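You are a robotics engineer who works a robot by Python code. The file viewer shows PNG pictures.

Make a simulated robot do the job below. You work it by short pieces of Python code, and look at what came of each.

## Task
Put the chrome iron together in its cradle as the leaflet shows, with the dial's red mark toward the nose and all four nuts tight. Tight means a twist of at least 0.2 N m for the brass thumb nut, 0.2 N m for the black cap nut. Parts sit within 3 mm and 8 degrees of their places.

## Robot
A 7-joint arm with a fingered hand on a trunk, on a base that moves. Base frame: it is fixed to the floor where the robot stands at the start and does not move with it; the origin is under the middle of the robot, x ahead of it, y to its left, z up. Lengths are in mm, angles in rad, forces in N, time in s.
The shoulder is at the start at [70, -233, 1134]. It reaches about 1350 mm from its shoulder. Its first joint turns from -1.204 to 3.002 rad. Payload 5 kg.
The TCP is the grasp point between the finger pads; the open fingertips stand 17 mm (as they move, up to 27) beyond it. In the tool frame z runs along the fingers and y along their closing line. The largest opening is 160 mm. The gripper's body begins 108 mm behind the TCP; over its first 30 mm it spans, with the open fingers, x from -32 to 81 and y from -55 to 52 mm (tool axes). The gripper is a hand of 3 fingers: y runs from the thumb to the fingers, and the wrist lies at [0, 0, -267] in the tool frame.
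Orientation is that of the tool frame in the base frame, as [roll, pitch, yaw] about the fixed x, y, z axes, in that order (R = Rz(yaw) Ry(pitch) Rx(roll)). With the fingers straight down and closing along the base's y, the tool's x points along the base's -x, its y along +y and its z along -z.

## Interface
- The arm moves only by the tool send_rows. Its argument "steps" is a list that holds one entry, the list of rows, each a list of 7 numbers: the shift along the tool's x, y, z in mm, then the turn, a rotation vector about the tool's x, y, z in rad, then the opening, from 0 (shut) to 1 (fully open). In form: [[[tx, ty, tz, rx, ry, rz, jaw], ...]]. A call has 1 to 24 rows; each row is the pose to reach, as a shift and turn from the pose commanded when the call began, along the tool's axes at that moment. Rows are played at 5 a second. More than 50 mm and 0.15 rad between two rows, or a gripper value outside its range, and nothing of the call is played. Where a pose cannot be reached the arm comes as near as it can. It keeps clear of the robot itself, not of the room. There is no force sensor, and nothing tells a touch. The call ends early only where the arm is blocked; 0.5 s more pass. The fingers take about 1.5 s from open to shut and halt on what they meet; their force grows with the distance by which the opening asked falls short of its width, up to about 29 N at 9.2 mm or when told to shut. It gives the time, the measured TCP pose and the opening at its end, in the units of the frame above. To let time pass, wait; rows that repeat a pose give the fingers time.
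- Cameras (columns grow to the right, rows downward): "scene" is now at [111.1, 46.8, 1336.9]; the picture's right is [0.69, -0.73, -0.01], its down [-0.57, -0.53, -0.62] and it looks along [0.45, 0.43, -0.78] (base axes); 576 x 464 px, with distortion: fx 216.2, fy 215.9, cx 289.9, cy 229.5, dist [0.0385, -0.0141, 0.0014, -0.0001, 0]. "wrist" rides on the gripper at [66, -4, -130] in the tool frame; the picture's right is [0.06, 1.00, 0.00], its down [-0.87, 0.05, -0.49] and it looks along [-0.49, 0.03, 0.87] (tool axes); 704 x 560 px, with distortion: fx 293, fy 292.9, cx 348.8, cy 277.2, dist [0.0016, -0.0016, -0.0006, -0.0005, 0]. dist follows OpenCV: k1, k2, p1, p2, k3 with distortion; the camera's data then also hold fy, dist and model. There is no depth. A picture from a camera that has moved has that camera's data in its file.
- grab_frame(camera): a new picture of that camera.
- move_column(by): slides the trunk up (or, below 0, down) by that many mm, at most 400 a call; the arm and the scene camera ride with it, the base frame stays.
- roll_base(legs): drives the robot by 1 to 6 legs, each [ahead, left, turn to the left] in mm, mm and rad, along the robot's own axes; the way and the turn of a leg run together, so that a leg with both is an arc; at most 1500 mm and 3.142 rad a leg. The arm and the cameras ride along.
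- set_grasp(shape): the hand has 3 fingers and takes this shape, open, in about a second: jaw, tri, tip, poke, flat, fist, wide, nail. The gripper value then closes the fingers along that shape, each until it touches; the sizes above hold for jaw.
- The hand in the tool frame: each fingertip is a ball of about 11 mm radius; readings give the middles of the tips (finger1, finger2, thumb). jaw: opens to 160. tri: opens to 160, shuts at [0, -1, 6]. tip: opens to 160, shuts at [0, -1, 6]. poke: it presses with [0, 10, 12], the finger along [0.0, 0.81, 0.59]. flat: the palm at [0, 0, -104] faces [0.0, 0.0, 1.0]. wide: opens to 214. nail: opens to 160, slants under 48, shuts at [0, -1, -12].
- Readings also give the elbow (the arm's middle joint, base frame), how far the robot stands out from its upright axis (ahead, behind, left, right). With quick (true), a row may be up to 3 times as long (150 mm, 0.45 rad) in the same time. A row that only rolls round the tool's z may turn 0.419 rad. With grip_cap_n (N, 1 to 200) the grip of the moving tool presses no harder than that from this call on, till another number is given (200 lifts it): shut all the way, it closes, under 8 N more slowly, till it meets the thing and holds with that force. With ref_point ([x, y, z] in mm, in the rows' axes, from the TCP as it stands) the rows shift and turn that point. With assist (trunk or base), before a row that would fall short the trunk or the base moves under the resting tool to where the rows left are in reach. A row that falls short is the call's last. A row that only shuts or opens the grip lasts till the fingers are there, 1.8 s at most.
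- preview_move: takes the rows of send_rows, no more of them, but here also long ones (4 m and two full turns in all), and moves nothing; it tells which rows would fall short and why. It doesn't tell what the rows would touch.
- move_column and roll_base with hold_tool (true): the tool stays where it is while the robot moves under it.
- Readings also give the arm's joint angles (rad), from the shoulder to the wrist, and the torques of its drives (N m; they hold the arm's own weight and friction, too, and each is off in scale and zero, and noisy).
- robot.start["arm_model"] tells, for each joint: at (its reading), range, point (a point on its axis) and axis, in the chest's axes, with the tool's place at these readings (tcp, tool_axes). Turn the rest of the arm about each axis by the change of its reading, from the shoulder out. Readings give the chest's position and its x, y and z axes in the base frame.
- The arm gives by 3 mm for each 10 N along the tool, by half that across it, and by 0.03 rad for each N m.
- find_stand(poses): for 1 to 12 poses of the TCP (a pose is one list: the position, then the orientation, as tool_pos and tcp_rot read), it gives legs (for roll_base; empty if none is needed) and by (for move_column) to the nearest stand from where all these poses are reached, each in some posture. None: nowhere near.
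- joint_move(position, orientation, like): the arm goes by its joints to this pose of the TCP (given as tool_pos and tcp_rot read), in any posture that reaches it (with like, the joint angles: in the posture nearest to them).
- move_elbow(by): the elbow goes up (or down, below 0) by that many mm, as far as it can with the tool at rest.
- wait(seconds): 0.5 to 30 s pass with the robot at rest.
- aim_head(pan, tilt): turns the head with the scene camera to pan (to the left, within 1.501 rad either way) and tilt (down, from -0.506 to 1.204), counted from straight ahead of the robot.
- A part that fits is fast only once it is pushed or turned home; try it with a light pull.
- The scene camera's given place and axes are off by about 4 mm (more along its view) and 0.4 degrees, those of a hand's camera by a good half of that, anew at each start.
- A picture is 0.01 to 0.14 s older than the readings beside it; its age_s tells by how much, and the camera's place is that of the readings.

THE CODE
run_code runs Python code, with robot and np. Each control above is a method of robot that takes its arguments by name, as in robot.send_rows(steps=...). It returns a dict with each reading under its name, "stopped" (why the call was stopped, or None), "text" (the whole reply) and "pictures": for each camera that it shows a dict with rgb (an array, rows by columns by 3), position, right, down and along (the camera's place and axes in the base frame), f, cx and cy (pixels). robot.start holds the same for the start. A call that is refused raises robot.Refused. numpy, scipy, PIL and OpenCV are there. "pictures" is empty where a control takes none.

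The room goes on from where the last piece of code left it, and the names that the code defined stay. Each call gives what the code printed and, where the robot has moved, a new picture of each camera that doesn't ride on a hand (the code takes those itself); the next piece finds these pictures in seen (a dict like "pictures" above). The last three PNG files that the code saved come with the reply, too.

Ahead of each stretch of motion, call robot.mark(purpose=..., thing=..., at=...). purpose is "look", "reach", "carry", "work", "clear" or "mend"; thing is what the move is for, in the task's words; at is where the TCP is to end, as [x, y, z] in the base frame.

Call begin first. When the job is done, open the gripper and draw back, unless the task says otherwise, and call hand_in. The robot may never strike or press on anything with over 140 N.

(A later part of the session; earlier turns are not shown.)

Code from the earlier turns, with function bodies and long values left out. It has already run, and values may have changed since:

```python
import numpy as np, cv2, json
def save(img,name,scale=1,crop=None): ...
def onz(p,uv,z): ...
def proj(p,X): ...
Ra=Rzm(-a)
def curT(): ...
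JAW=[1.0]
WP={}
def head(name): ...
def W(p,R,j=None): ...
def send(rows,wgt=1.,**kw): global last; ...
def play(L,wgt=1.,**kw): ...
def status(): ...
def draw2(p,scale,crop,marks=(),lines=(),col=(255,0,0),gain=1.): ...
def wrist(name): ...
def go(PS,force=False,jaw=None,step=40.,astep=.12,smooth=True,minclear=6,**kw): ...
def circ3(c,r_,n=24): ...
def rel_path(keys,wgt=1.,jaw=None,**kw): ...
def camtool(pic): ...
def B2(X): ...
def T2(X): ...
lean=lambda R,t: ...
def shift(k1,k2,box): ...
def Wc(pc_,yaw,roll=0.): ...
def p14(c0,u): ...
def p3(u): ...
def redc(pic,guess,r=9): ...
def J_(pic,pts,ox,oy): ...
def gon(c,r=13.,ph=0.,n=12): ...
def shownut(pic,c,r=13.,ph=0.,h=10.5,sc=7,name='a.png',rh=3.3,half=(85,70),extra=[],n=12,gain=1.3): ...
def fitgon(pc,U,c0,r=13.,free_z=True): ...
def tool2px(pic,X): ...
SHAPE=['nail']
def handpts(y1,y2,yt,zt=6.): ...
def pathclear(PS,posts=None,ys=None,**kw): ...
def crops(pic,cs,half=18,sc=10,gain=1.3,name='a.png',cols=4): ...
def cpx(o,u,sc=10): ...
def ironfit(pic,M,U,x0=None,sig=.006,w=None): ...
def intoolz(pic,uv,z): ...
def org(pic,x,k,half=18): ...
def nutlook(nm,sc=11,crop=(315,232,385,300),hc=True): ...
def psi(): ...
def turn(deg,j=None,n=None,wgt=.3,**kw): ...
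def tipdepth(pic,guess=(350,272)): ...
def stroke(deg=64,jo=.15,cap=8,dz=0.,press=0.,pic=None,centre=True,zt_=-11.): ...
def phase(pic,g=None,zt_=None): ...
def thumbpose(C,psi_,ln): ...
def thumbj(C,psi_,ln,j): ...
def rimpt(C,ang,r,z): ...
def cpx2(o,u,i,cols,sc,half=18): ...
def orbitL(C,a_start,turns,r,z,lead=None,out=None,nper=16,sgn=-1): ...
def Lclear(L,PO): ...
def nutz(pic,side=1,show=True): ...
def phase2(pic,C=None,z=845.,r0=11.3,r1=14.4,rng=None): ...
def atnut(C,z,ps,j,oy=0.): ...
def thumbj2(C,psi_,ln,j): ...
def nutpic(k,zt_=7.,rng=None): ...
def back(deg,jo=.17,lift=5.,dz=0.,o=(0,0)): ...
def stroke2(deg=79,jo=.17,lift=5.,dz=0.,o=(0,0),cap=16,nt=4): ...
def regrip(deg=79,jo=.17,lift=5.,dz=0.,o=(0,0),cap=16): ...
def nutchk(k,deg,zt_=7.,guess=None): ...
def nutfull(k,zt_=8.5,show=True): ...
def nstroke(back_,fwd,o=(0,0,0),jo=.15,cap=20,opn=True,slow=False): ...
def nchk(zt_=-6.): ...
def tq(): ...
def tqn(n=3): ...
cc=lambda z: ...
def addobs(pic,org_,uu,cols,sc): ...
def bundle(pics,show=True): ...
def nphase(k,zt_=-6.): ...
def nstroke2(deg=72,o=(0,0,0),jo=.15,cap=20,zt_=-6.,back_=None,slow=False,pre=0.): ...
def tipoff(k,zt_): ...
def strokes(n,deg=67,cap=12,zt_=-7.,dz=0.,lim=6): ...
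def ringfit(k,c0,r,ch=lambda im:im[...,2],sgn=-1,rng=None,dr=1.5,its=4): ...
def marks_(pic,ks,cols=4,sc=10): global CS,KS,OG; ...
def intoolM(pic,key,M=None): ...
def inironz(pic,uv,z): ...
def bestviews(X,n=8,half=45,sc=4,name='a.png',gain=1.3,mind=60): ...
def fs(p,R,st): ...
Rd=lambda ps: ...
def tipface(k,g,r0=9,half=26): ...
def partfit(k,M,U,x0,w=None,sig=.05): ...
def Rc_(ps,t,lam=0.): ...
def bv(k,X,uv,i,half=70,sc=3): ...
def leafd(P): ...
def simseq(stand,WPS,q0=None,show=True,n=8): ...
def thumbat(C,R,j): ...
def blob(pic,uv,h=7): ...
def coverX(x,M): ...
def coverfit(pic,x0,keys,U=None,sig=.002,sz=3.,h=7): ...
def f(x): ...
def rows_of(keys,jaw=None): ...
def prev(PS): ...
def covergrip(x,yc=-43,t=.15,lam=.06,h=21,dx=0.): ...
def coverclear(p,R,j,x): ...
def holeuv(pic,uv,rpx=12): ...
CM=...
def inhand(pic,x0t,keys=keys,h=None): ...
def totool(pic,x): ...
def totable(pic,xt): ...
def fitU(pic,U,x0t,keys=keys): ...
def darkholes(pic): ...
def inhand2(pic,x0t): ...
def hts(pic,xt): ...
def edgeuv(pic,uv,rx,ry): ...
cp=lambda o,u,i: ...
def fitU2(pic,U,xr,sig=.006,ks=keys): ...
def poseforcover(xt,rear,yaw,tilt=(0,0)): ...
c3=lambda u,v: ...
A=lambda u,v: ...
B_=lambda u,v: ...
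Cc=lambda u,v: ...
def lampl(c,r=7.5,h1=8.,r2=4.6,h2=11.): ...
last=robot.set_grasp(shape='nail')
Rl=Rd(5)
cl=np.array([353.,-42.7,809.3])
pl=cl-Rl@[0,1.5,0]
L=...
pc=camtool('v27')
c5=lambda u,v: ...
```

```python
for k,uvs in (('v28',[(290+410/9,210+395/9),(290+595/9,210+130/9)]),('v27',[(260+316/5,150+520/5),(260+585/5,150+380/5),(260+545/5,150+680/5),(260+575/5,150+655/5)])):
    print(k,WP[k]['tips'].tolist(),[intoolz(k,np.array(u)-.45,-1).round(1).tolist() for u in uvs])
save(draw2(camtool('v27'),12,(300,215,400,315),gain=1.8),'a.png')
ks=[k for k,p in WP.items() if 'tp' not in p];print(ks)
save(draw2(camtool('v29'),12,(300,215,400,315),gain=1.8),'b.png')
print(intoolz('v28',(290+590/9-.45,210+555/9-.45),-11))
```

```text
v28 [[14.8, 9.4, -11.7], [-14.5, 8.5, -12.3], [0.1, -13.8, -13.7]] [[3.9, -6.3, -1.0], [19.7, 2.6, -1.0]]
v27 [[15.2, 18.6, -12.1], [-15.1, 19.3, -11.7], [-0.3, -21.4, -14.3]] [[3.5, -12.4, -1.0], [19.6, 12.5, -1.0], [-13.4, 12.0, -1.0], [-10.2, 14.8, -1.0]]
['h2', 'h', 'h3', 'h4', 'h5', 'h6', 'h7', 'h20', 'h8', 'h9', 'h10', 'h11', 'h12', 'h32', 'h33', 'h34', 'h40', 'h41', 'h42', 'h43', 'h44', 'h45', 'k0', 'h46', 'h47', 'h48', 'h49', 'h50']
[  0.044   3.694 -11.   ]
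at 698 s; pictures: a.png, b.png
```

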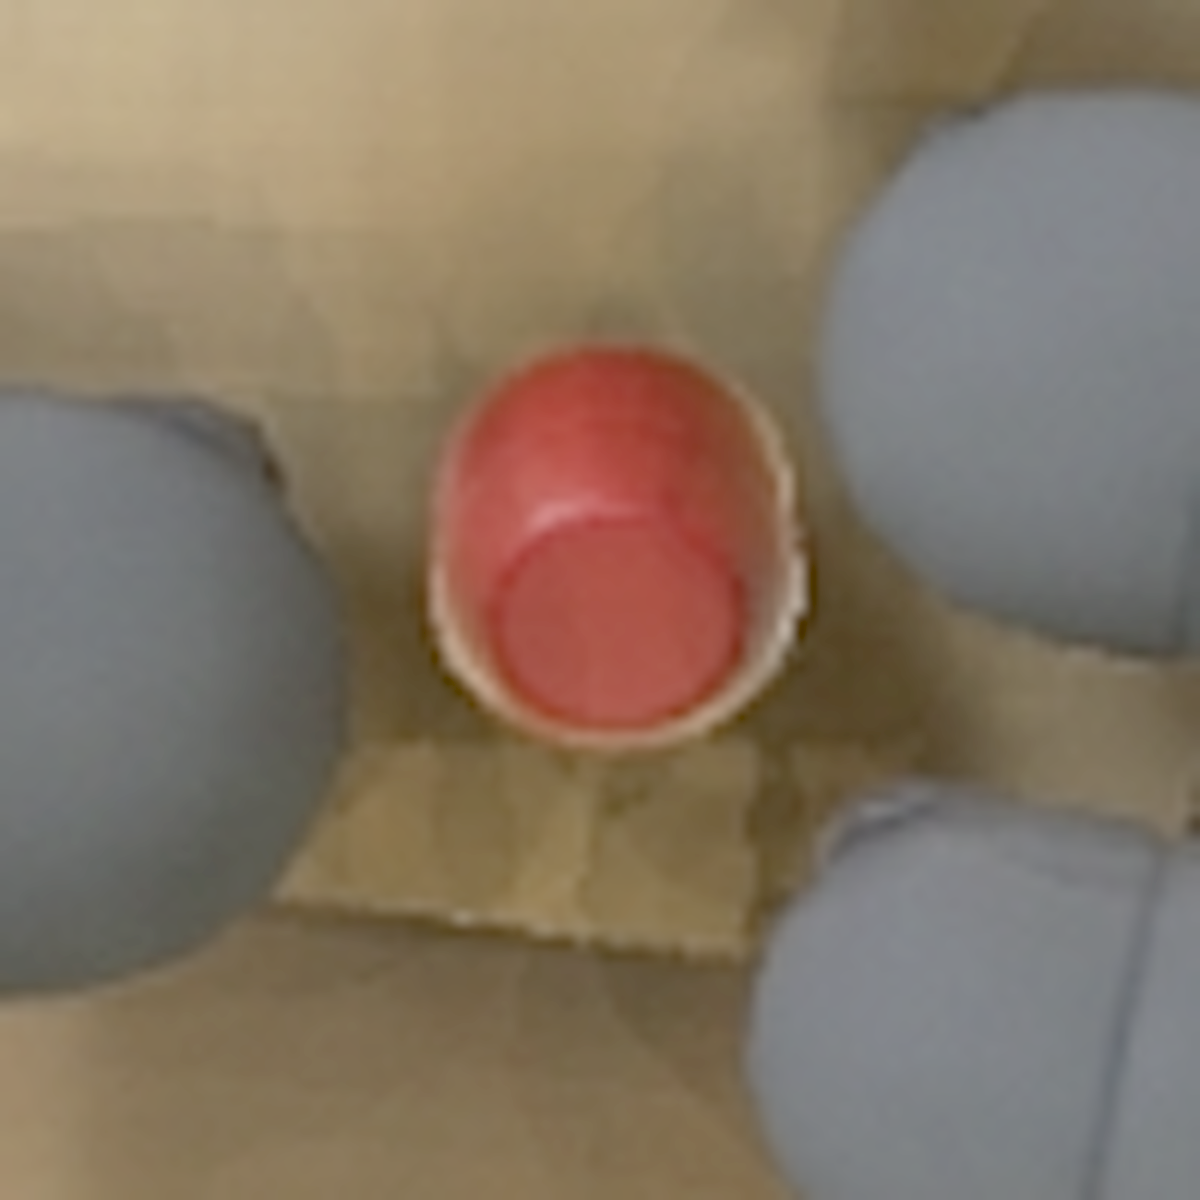

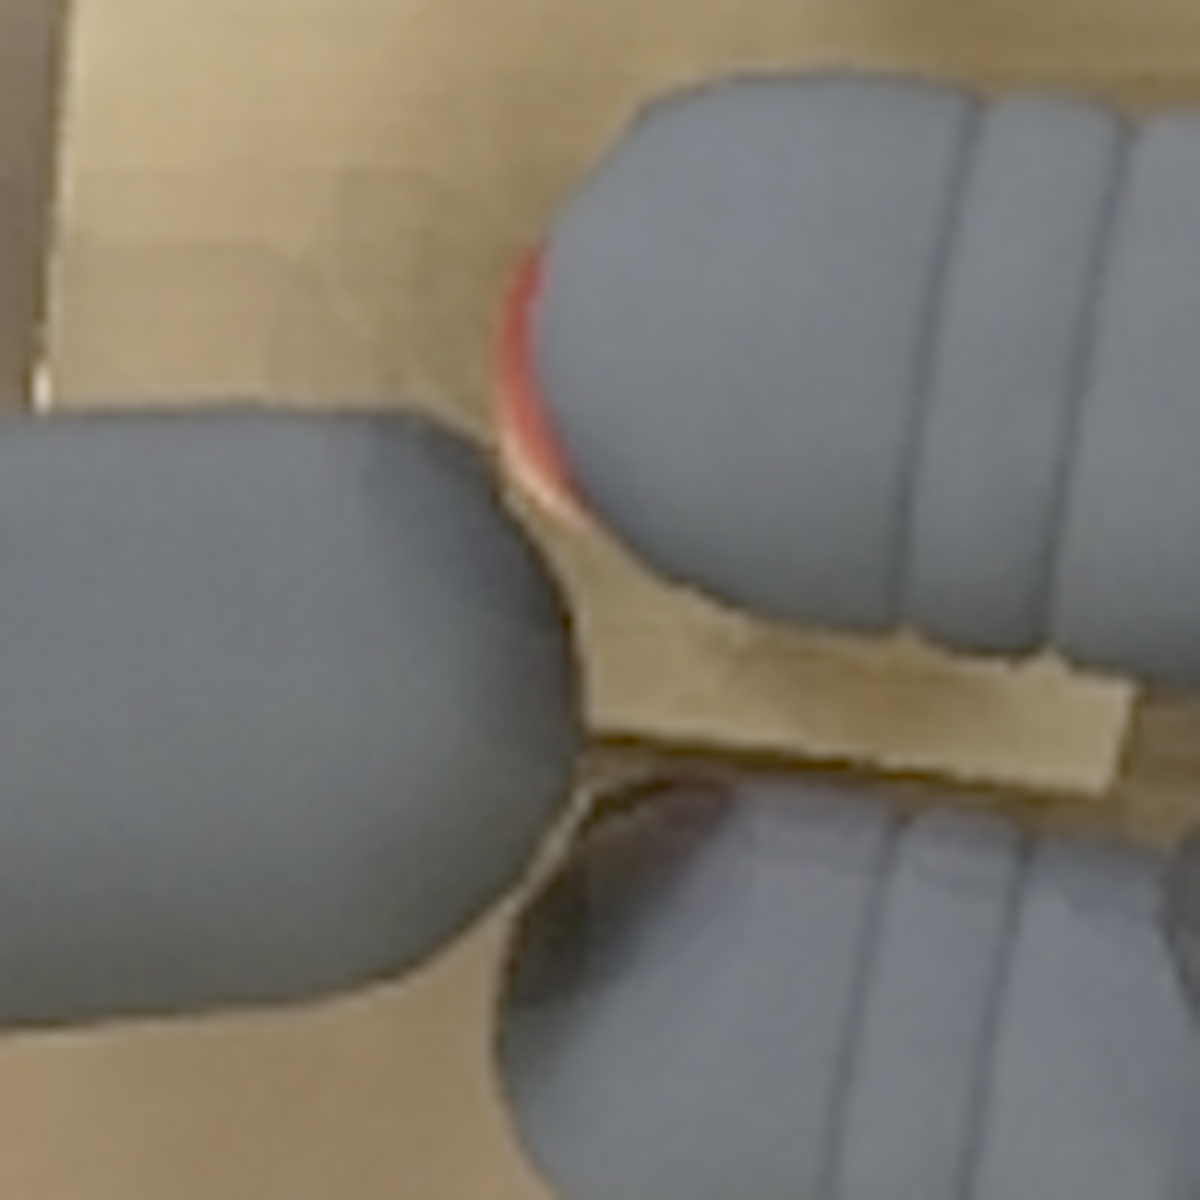

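```python
c28=T2(WP['v28']['tp']+WP['v28']['tR']@np.array([.04,3.69,-11]));print(c28)
pl=np.r_[c28[:2],810.7]-Rl@[7.4,0,0]
robot.mark(purpose='mend',thing='red lamp',at=B2(pl).tolist())
L=[W(pl+[-1,4,20],Rl,.115),W(pl+[0,.5,16],Rl,.115),W(pl+[0,0,9],Rl,.115),W(pl+[0,0,3],Rl,.115),W(pl,Rl,.115)]
play(L,grip_cap_n=200);status();wrist('v30');print(last['fingertips'])
def lampfit(pic,c0):
    """top face of the lamp in the tool frame"""
    return ringfit(pic,c0,4.6,ch=lambda im:im[...,0],sgn=1,dr=.6)
pc=camtool('v30');ct=(B2(np.r_[c28[:2],820.3])-WP['v30']['tp'])@WP['v30']['tR'];print(ct)
save(draw2(pc,12,(300,200,400,300),lines=lampl(np.r_[c28[:2],809.3]),col=(0,255,255),gain=1.4),'a.png')
```

```text
[353.623 -41.978 820.502]
t 699.3 tcp [354.7 -50.3 812.1] z [ 0.     0.003 -1.   ] y [0.995 0.095 0.001] meas-cmd [ 0.2 -0.7  0.3] [ 1.2 -1.9  6.1] open 17.1 
   q [2.421, 0.517, -2.185, 1.934, -1.189, 0.621, 1.934] tq [43.53, -6.3, 16.42, -8.73, -0.02, -0.28, -0.09] clear 84 
[[14.9, 19.4, -11.3], [-15.5, 19.8, -11.7], [0.1, -20.6, -13.0]]
[ 8.437 -0.276 -8.175]
at 699 s; pictures: scene, a.png
```

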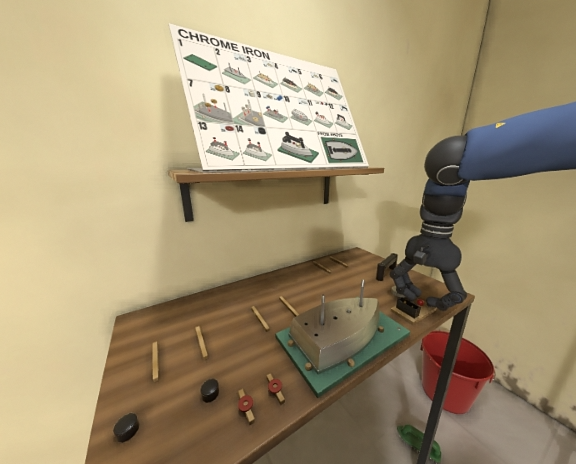

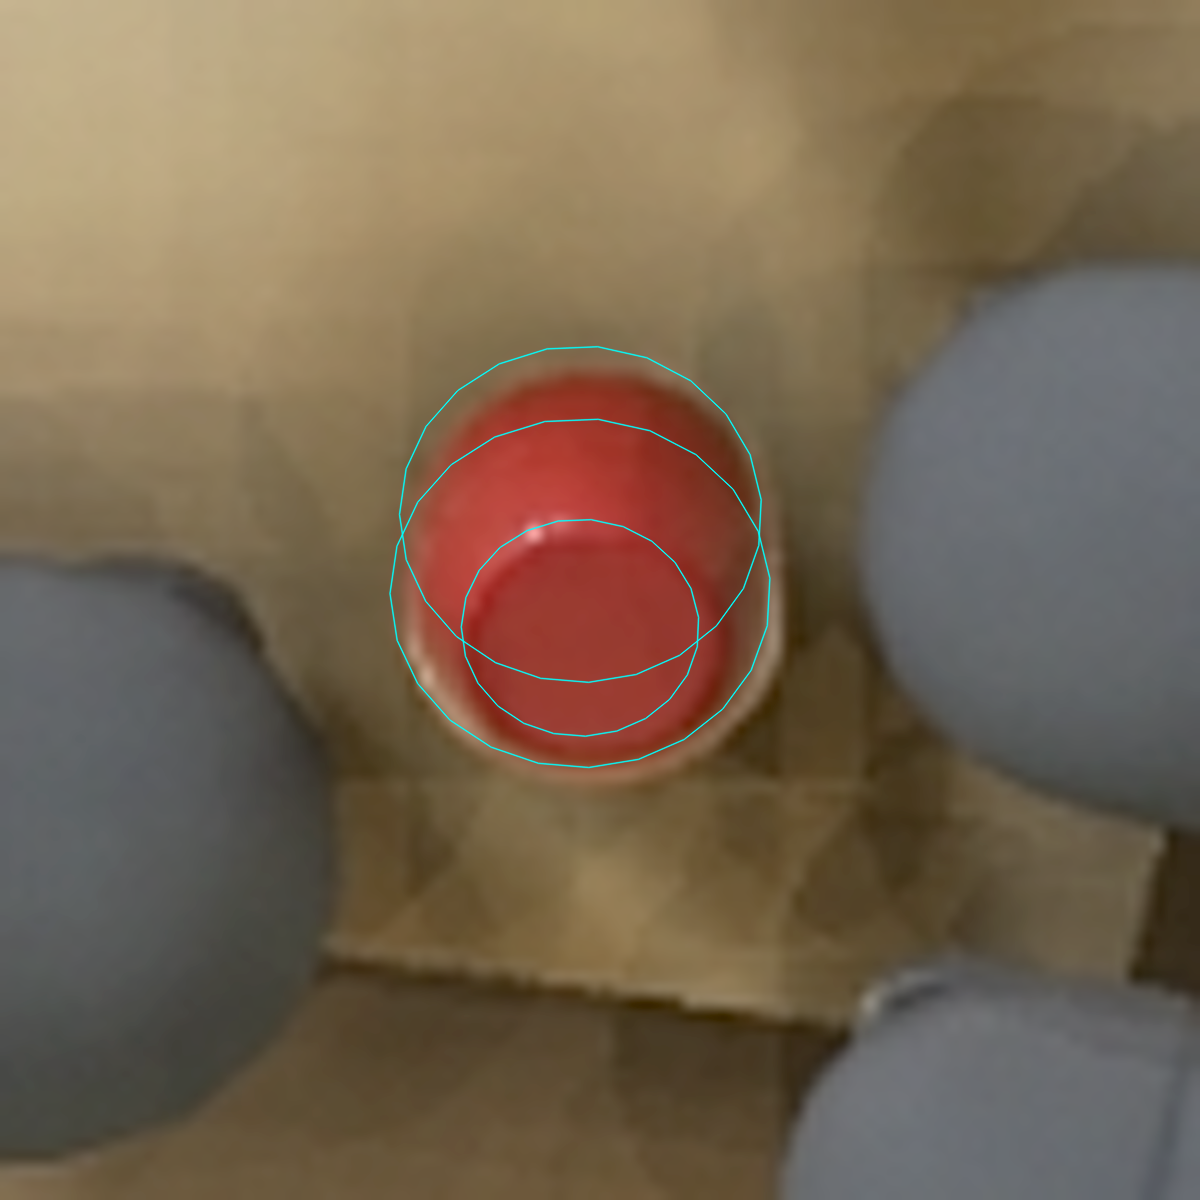

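```python
rel_path([((.3,.2,-1.0),),((.3,.2,-1.0),None,None,.016),((.3,.2,-1.0),None,None,.016),((.3,.2,-1.0),None,None,.016),((.3,.2,-1.0),None,None,.016),((.3,.2,-1.0),None,None,.016)],grip_cap_n=5)
print(last['fingertips']);wrist('v31')
robot.mark(purpose='carry',thing='red lamp',at=B2([383,214,860]).tolist())
rel_path([((0,0,1.5),),((0,0,4),)])
print(last['fingertips']);wrist('v32')
save(np.hstack([draw2(camtool(k),8,(305,210,395,300),gain=1.4) for k in('v31','v32')]),'a.png')
```

```text
t 701.0 tcp [354.  -48.7 811.5] z [ 0.     0.003 -1.   ] y [0.995 0.095 0.001] meas-cmd [-0.7  0.6  0.6] [ 1.1 -1.7  5.5] open 4.3 
   q [2.419, 0.518, -2.185, 1.936, -1.189, 0.62, 1.936] tq [43.17, -5.69, 16.69, -9.24, 0.06, -0.08, -0.1] clear 83 
[[14.7, 14.6, -12.2], [-15.3, 9.9, -13.8], [0.3, -14.9, -13.1]]
t 701.8 tcp [355.1 -50.4 814.1] z [ 0.002  0.003 -1.   ] y [0.995 0.095 0.003] meas-cmd [ 0.3 -1.  -0.7] [ 1.1 -3.3  4.8] open 4.3 
   q [2.429, 0.513, -2.194, 1.932, -1.18, 0.628, 1.936] tq [42.73, -7.16, 15.41, -10.02, 0.38, -0.32, -0.08] clear 86 
[[14.7, 14.6, -12.2], [-15.3, 9.9, -13.8], [0.3, -14.9, -13.1]]
at 702 s; pictures: scene, a.png
```

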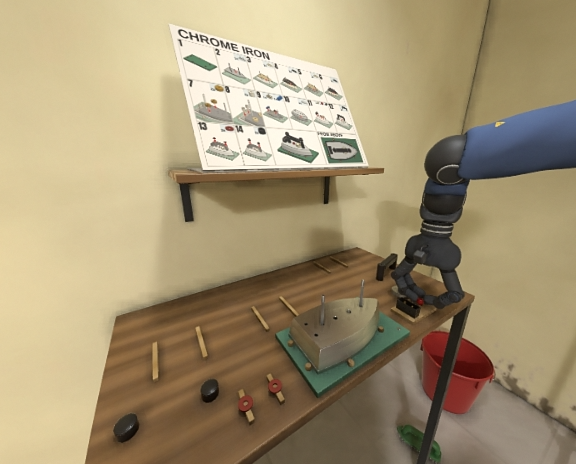

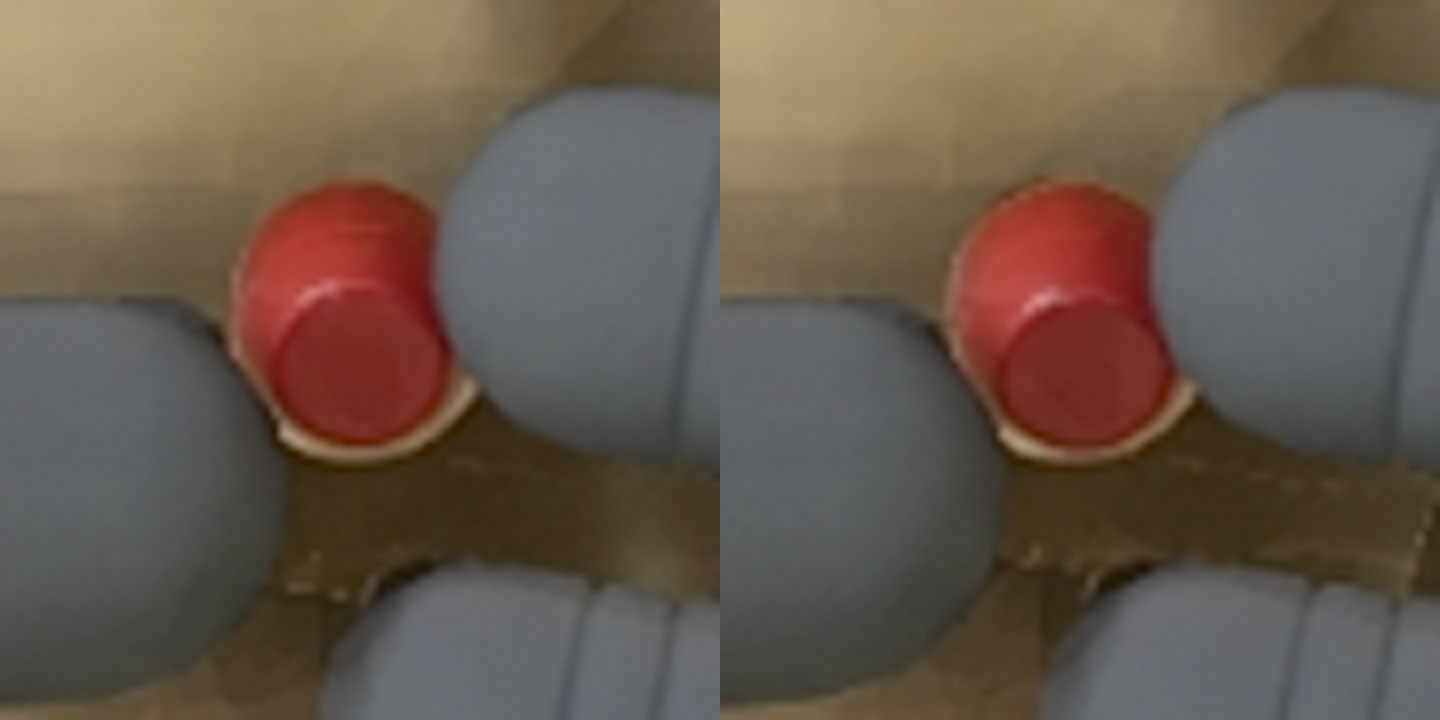

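```python
rel_path([((0,0,3),),((0,0,9),),((0,0,17),),((0,0,26),)])
print(last['fingertips']);wrist('v33');head('h51')
save(np.hstack([draw2(camtool(k),8,(305,195,395,300),gain=1.4) for k in('v32','v33')]),'a.png');save(draw2(WP['h51'],14,(392,270,462,322),gain=1.5),'b.png')
```

```text
t 703.0 tcp [354.8 -50.7 840.6] z [ 0.001  0.003 -1.   ] y [0.996 0.094 0.002] meas-cmd [-0.  -1.1 -0.2] [ 0.9 -2.1  3.4] open 4.3 
   q [2.456, 0.508, -2.182, 1.908, -1.211, 0.665, 1.908] tq [42.87, -6.59, 15.71, -9.44, -0.08, 0.03, -0.01] clear 113 
[[14.7, 14.6, -12.2], [-15.3, 9.9, -13.8], [0.3, -14.9, -13.1]]
at 703 s; pictures: scene, a.png, b.png
```

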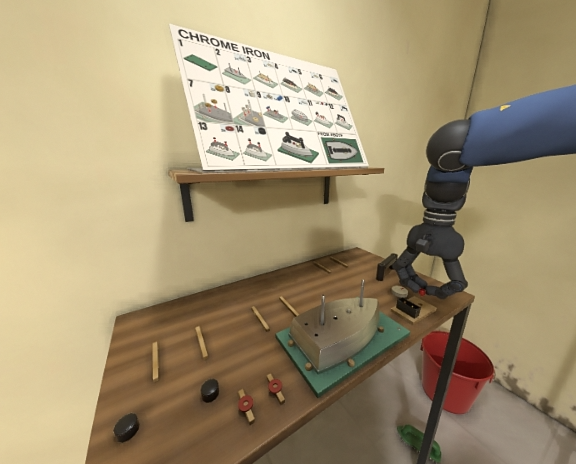

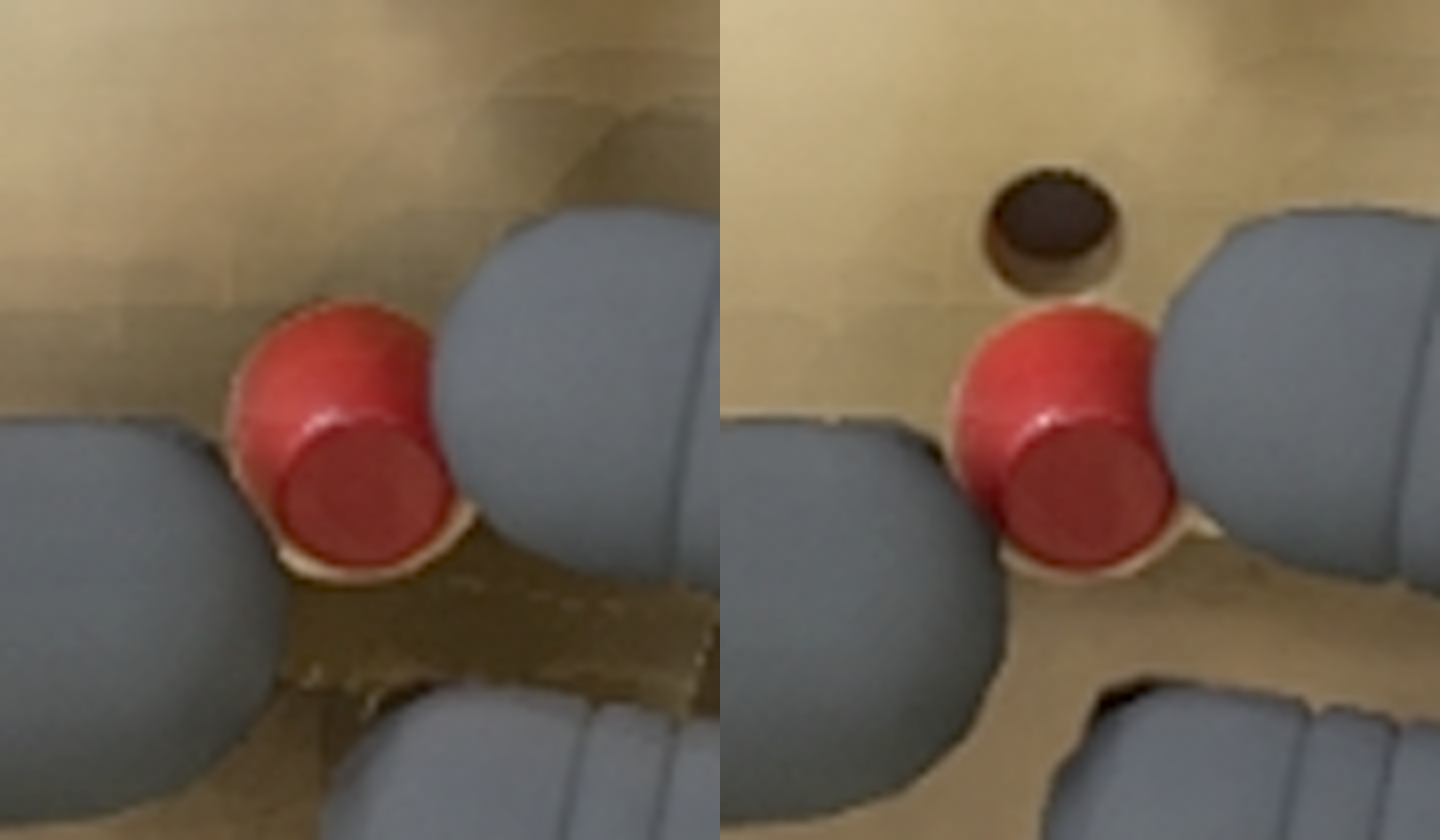

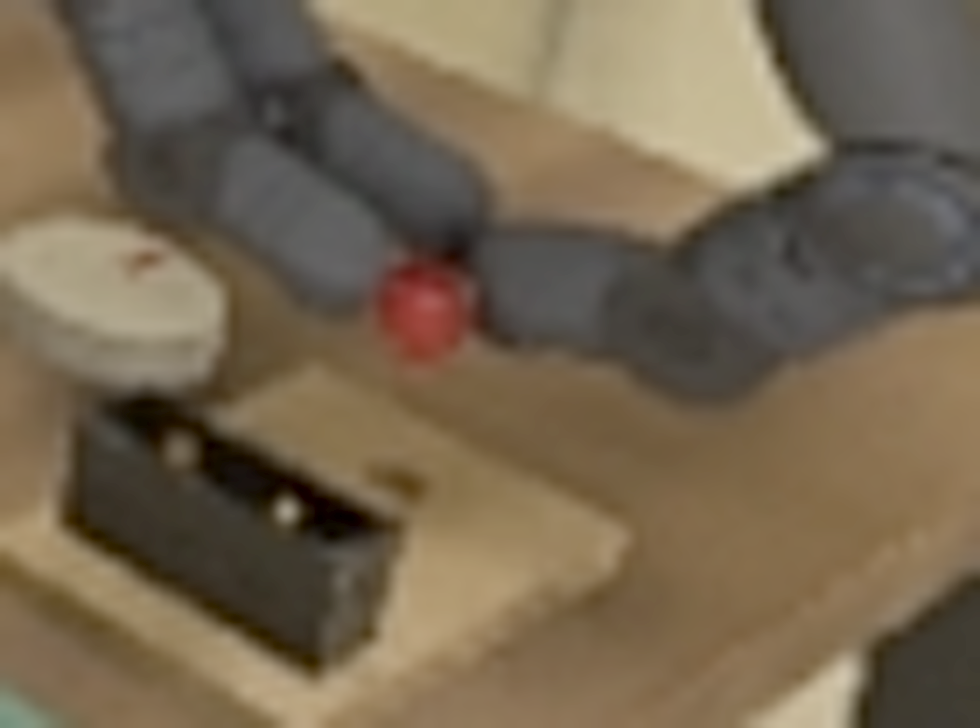

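```python
Rl=Ra.T@curT()[1];lo=np.array([7.5,.6,1.2]);hl=np.array([382.7,220.8,858.4]);pl=hl-Rl@lo
S=[W((368,10,915),Rl),W((380,110,943),Rl),W((383,185,941),Rl),W(pl+[0,-1,58],Rl),W(pl+[0,0,30],Rl)]
pathclear(S,ys=(14.6,10,15),step=34)
go(S,step=34);wrist('v34');print(last['fingertips'])
save(np.hstack([draw2(camtool(k),8,(305,195,395,300),gain=1.4,marks=[B2(hl)] if k=='v34' else []) for k in('v33','v34')]),'a.png')
```

```text
{'rear': (12.7, 0, 11), 'front': (24.7, 18, 8)}
rows 12 err 0.0 clear min 90 end 100 q end [ 2.49  0.33 -1.82  2.11 -1.14  0.77  2.46] | every row is in reach
rows 12 err 0.0 clear min 90 end 100 q end [ 2.49  0.33 -1.82  2.11 -1.14  0.77  2.46] | every row is in reach
t 705.9 tcp [383.2 213.6 889.7] z [ 0.     0.002 -1.   ] y [0.996 0.093 0.001] meas-cmd [ 0.3 -0.7 -0.1] [-0.2 -1.1  2.5] open 4.3 
   q [2.494, 0.335, -1.829, 2.114, -1.136, 0.77, 2.463] tq [34.91, 3.21, 13.56, -11.2, 0.02, -0.15, -0.05] clear 99 
[[14.7, 14.6, -12.2], [-15.3, 9.9, -13.8], [0.3, -14.9, -13.1]]
at 706 s; pictures: scene, a.png
```

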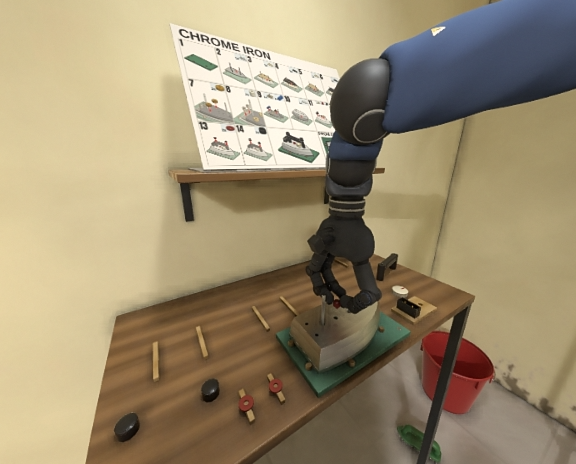

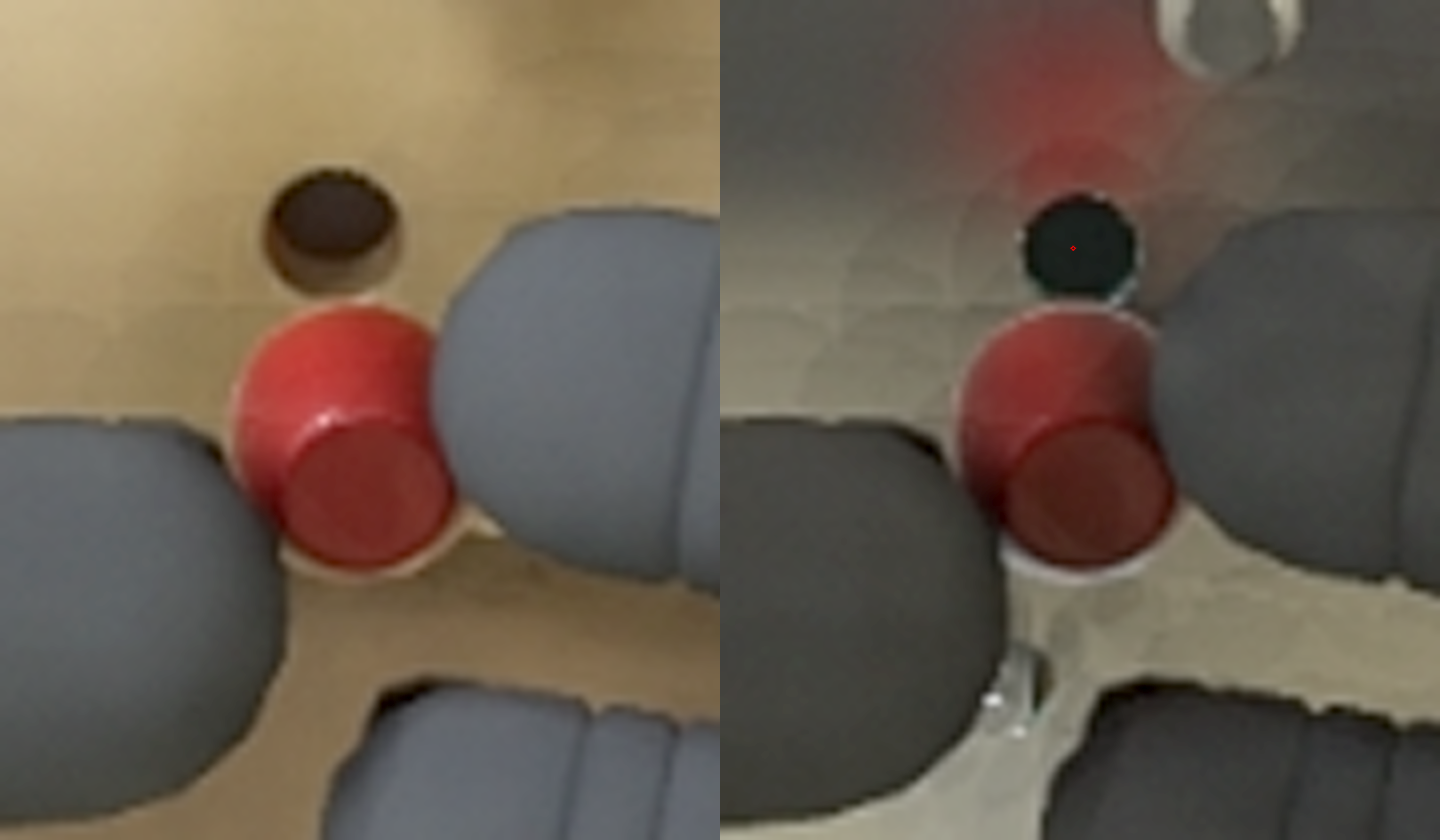

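```python
c8=lambda u,v:np.array([305+(u-720+.5)/8-.5,195+(v+.5)/8-.5])
for zb in (.5,1.5): print('top',intoolz('v34',c8(1090,494),zb-11).round(2),'rear rim',intoolz('v34',c8(1080,303),zb).round(2),'left rim',intoolz('v34',c8(957,418),zb-2).round(2),'front shoulder',intoolz('v34',c8(1078,588),zb-7.7).round(2))
pc=camtool('v34');xg=np.array([382.6,253.5,858.4,0,0,-.01])
U=np.array([edgeuv('v34',proj(pc,B2(coverX(xg,CM[k]))),*r) for k,r in(('pf',(7.5,8.5)),('pn',(7.5,8.5)))]+[c8(1081,252)])
x34=coverfit('v34',xg,['pf','pn','lamp'],U=U,sz=2);print(coverX(x34,CM['lamp']))
save(draw2(pc,5,(290,60,410,290),marks=[B2(coverX(x34,m)) for m in CM.values()],gain=1.3),'a.png')
```

```text
top [  7.41   1.16 -10.5 ] rear rim [14.74  0.12  0.5 ] left rim [ 7.66 -6.88 -1.5 ] front shoulder [-0.47  1.   -7.2 ]
top [ 6.93  1.2  -9.5 ] rear rim [14.36  0.14  1.5 ] left rim [ 7.21 -6.9  -0.5 ] front shoulder [-1.    1.04 -6.2 ]
v34 [383.563 253.909 859.929  -0.      0.     -0.011] res [[0.1, -0.1], [-0.0, 0.2], [-0.1, -0.1]]
[383.191 221.161 859.932]
at 706 s; pictures: a.png
```

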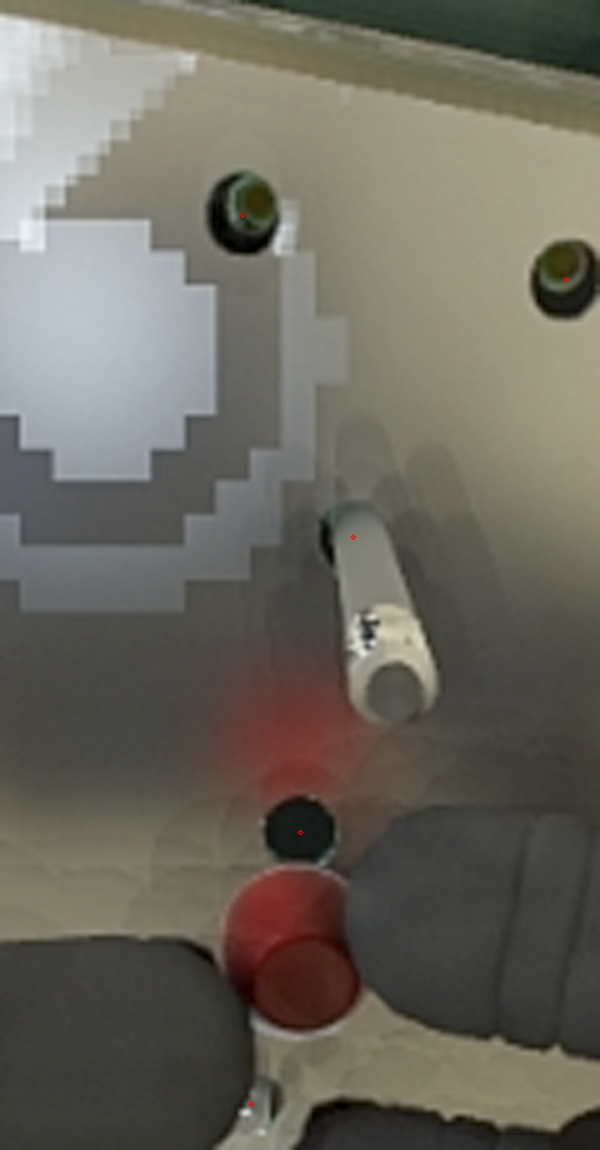

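```python
p0,R0=curT();Rl=Ra.T@R0;hl=coverX(x34,CM['lamp']);d=hl-(T2(p0)+Rl@[7.2,.3,1.]);print(d)
rel_path([((d[0],d[1],-8),),((d[0],d[1],-17),),((d[0],d[1],-21.5),),((d[0],d[1],-25),),((d[0],d[1],d[2]+.3),)])
wrist('v35');print(last['fingertips'])
save(np.hstack([draw2(camtool(k),8,(305,195,395,300),gain=1.4,lines=lampl(hl) if k=='v35' else [],col=(0,255,255)) for k in('v34','v35')]),'a.png')
```

```text
[  0.377   0.369 -28.783]
t 707.2 tcp [382.3 213.9 861. ] z [ 0.002  0.003 -1.   ] y [0.996 0.093 0.003] meas-cmd [-0.7 -0.7 -0.2] [ 1.  -2.8  1.8] open 4.3 
   q [2.454, 0.333, -1.829, 2.143, -1.124, 0.717, 2.492] tq [36.91, 2.42, 14.27, -9.78, 0.08, -0.05, 0.06] clear 100 
[[14.7, 14.6, -12.2], [-15.3, 9.9, -13.8], [0.3, -14.9, -13.1]]
at 707 s; pictures: scene, a.png
```

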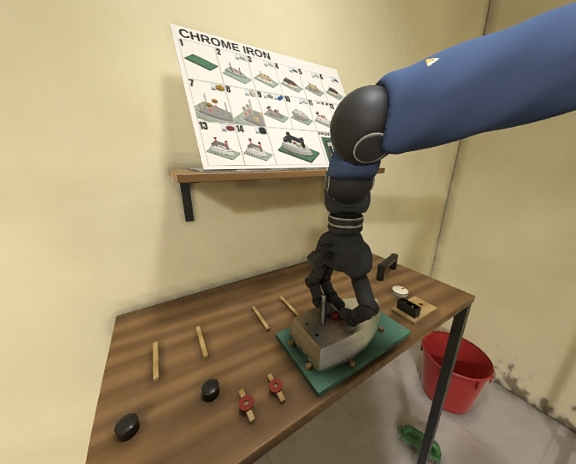

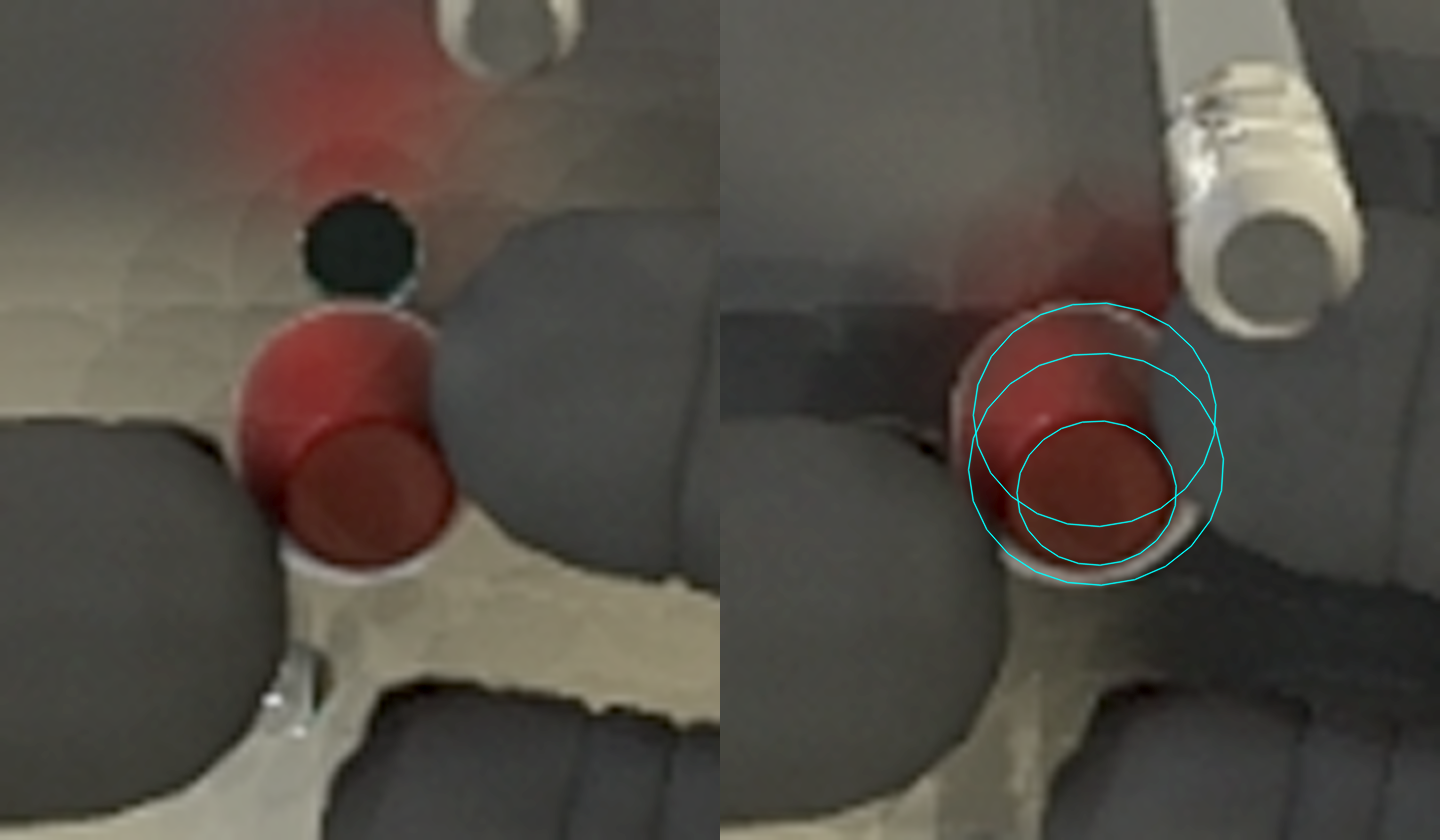

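```python
rel_path([((.4,0,-1.2),),((.4,0,-2.3),)])
robot.mark(purpose='clear',thing='red lamp',at=B2([383,210,890]).tolist())
rel_path([((0,0,.3),None,None,.07),((0,0,.8),None,None,.13),((0,0,5),None,None,.15),((0,-1,17),None,None,.17),((0,-2,32),None,None,.2)],grip_cap_n=200)
wrist('v36')
pc=camtool('v36')
U=np.array([edgeuv('v36',proj(pc,B2(coverX(x34,CM[k]))),*r) for k,r in(('pf',(7.5,8.5)),('pn',(7.5,8.5)))])
x36=coverfit('v36',x34,['pf','pn'],U=U,sz=.3);h36=coverX(x36,CM['lamp'])
save(draw2(pc,10,(305,185,405,300),lines=lampl(h36),col=(0,255,255),gain=1.4),'a.png')
```

```text
t 708.1 tcp [383.9 214.4 860. ] z [ 0.002  0.003 -1.   ] y [0.996 0.093 0.003] meas-cmd [ 0.4 -0.2  0.9] [ 0.6 -2.5  2. ] open 4.3 
   q [2.457, 0.332, -1.838, 2.145, -1.114, 0.716, 2.496] tq [34.77, 3.01, 13.46, -10.06, -0.11, -0.11, -0.07] clear 98 
t 710.6 tcp [384.  211.8 890.3] z [ 0.002  0.003 -1.   ] y [0.996 0.093 0.003] meas-cmd [ 0.4 -0.7 -0.7] [ 0.7 -2.4  2. ] open 30.8 
   q [2.489, 0.339, -1.824, 2.11, -1.145, 0.77, 2.457] tq [36.73, 1.79, 12.87, -10.24, -0.1, -0.07, -0.2] clear 99 
v36 [384.298 253.671 859.816  -0.      0.     -0.014] res [[0.3, 0.1], [-0.3, -0.0]]
at 711 s; pictures: scene, a.png
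```

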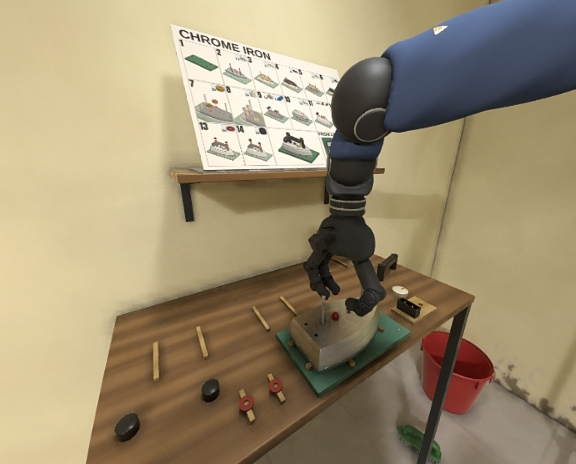

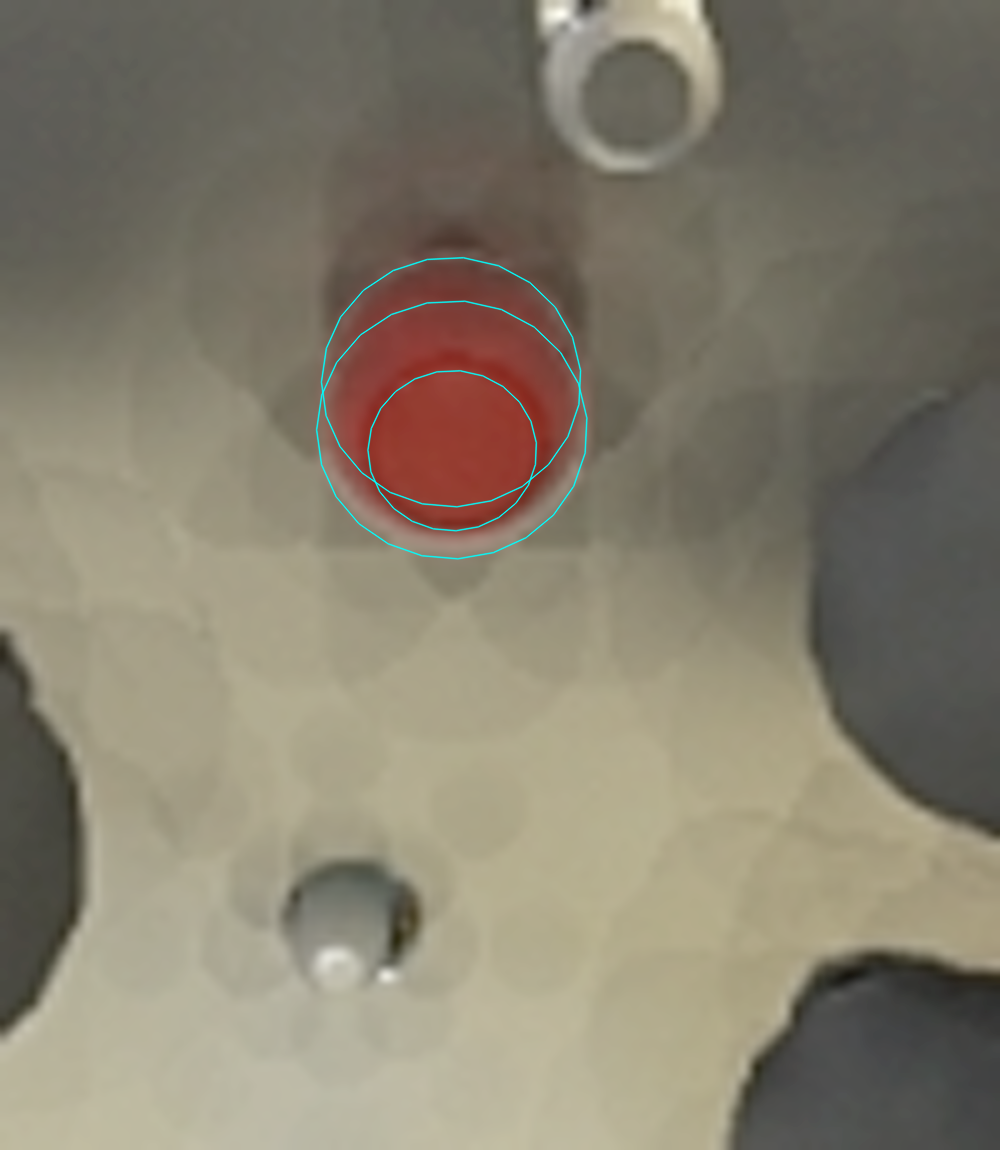

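```python
robot.mark(purpose='reach',thing='dial',at=B2([413,-53,801]).tolist())
S=[W((384,204,933),Rd(4),.24),W((390,120,936),Rd(2),.28),W((408,-20,885),Rd(0),.28),W((413,-53,842),Rd(0),.28)]
pathclear(S,ys=(33,33,35),step=40)
go(S);wrist('v37');print(last['fingertips'])
save(draw2(camtool('v37'),7,(280,170,440,310),gain=.8),'a.png')
```

```text
{'rear': (27.7, 0, 0), 'front': (29.6, 36, 2), 'hpost1': (11.8, 23, 9)}
rows 10 err 0.0 clear min 69 end 69 q end [ 2.41  0.42 -2.17  1.79 -1.21  0.68  1.99] | every row is in reach
rows 10 err 0.0 clear min 69 end 69 q end [ 2.41  0.42 -2.17  1.79 -1.21  0.68  1.99] | every row is in reach
t 712.9 tcp [412.7 -53.3 843.7] z [-0.002  0.004 -1.   ] y [ 1.     0.    -0.002] meas-cmd [ 0.1 -0.9  0.9] [ 4.7 -0.7  2.2] open 47.1 
   q [2.416, 0.412, -2.182, 1.792, -1.197, 0.691, 1.991] tq [46.46, -1.97, 15.68, -9.76, 0.03, -0.06, 0.04] clear 70 
[[15.2, 33.3, -11.1], [-15.3, 33.5, -10.8], [-0.1, -34.1, -13.4]]
at 713 s; pictures: scene, a.png
```

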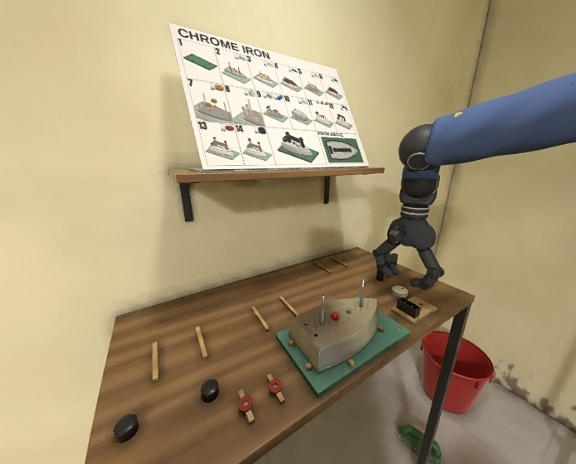

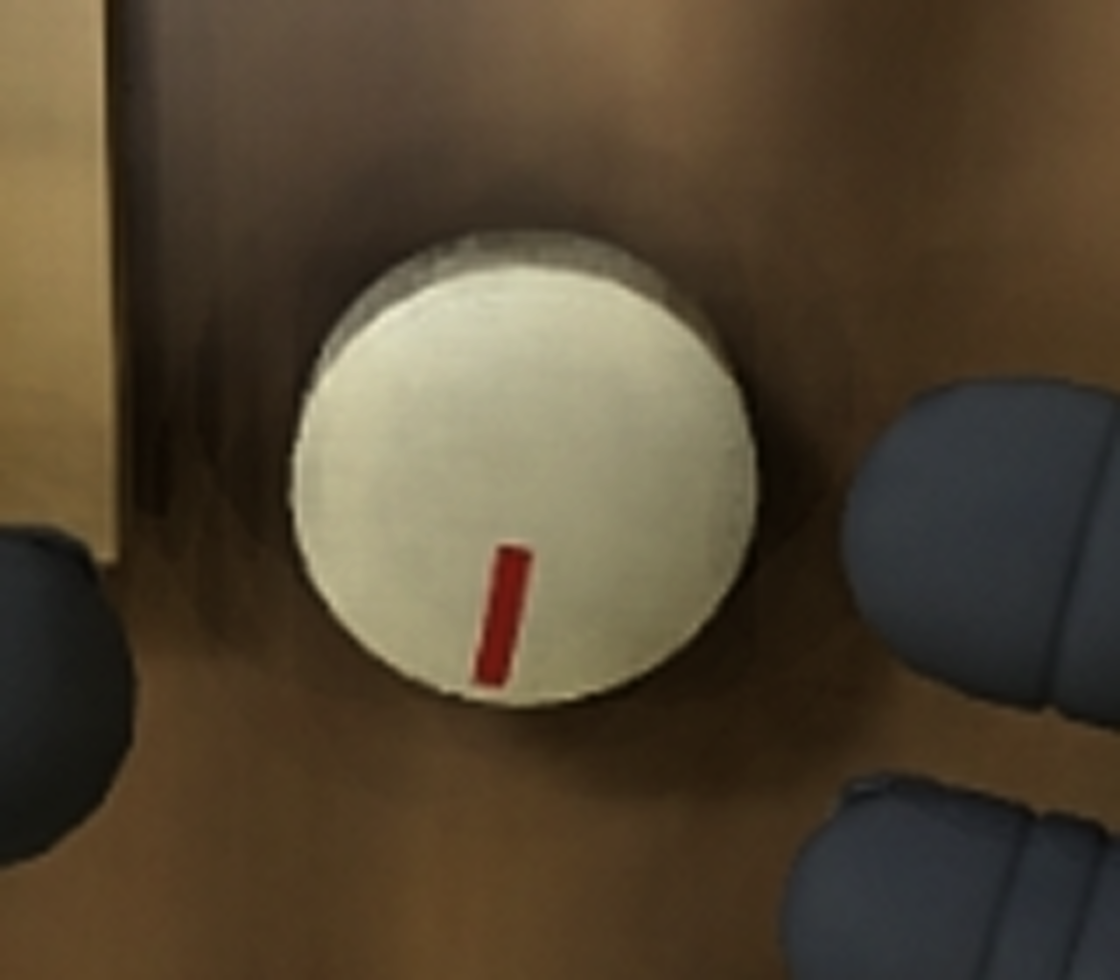

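```python
P=WP['v37'];zt=843.7-813
c,r=ringfit('v37',(0,1.5,zt),20.,ch=lambda im:im[...,1],sgn=-1,dr=1.2);cd=T2(P['tp']+P['tR']@c);print(cd,r)
pc=camtool('v37');c7=lambda u,v:np.array([280+(u+.5)/7-.5,170+(v+.5)/7-.5])
m1,m2=T2(onz(pc,c7(515,548),813.3)),T2(onz(pc,c7(489,685),813.3));print(m1,m2,np.degrees(np.arctan2(m2[0]-m1[0],m1[1]-m2[1])),np.degrees(np.arctan2(m2[0]-cd[0],cd[1]-m2[1])))
print('holder corner',T2(onz(pc,c7(117,561),809.3)))
ims=[]
for k in ('v24','c4','v34','h51'):
    p=camtool(k) if 'tp' in WP[k] else WP[k];u=proj(p,B2(cd-[0,0,5]));print(k,u)
    if not(0<u[0]<700 and 0<u[1]<540): continue
    h_=26 if k!='h51' else 13;u=np.round(u).astype(int);cr=(u[0]-h_,u[1]-h_,u[0]+h_,u[1]+h_);sc=8*26//h_
    ims.append(np.vstack([draw2(p,sc,cr,lines=[B2(circ3(cd,r)),B2(circ3(cd-[0,0,12],r))],col=(0,0,255),gain=1.),draw2(p,sc,cr,gain=1.)]))
save(np.hstack(ims),'a.png');bestviews(cd-[0,0,5],n=12,half=45,sc=4,name='b.png')
```

```text
[416.824 -54.983 812.986] 19.95
[416.383 -59.58  813.3  ] [415.04  -73.027 813.3  ] -5.702130012688135 -5.645355228243624
holder corner [381.43  -64.948 809.3  ]
v24 [357.54 360.29]
c4 [364.971 448.762]
v34 [340.31  432.307]
h51 [399.371 292.3  ]
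[('c3', 128), ('c2', 143), ('p18', 161), ('v32', 167), ('v37', 177), ('v29', 188), ('v33', 190), ('v26', 211), ('p26', 218), ('p15', 218), ('p27', 219), ('p28', 219)]
at 713 s; pictures: a.png, b.png
```

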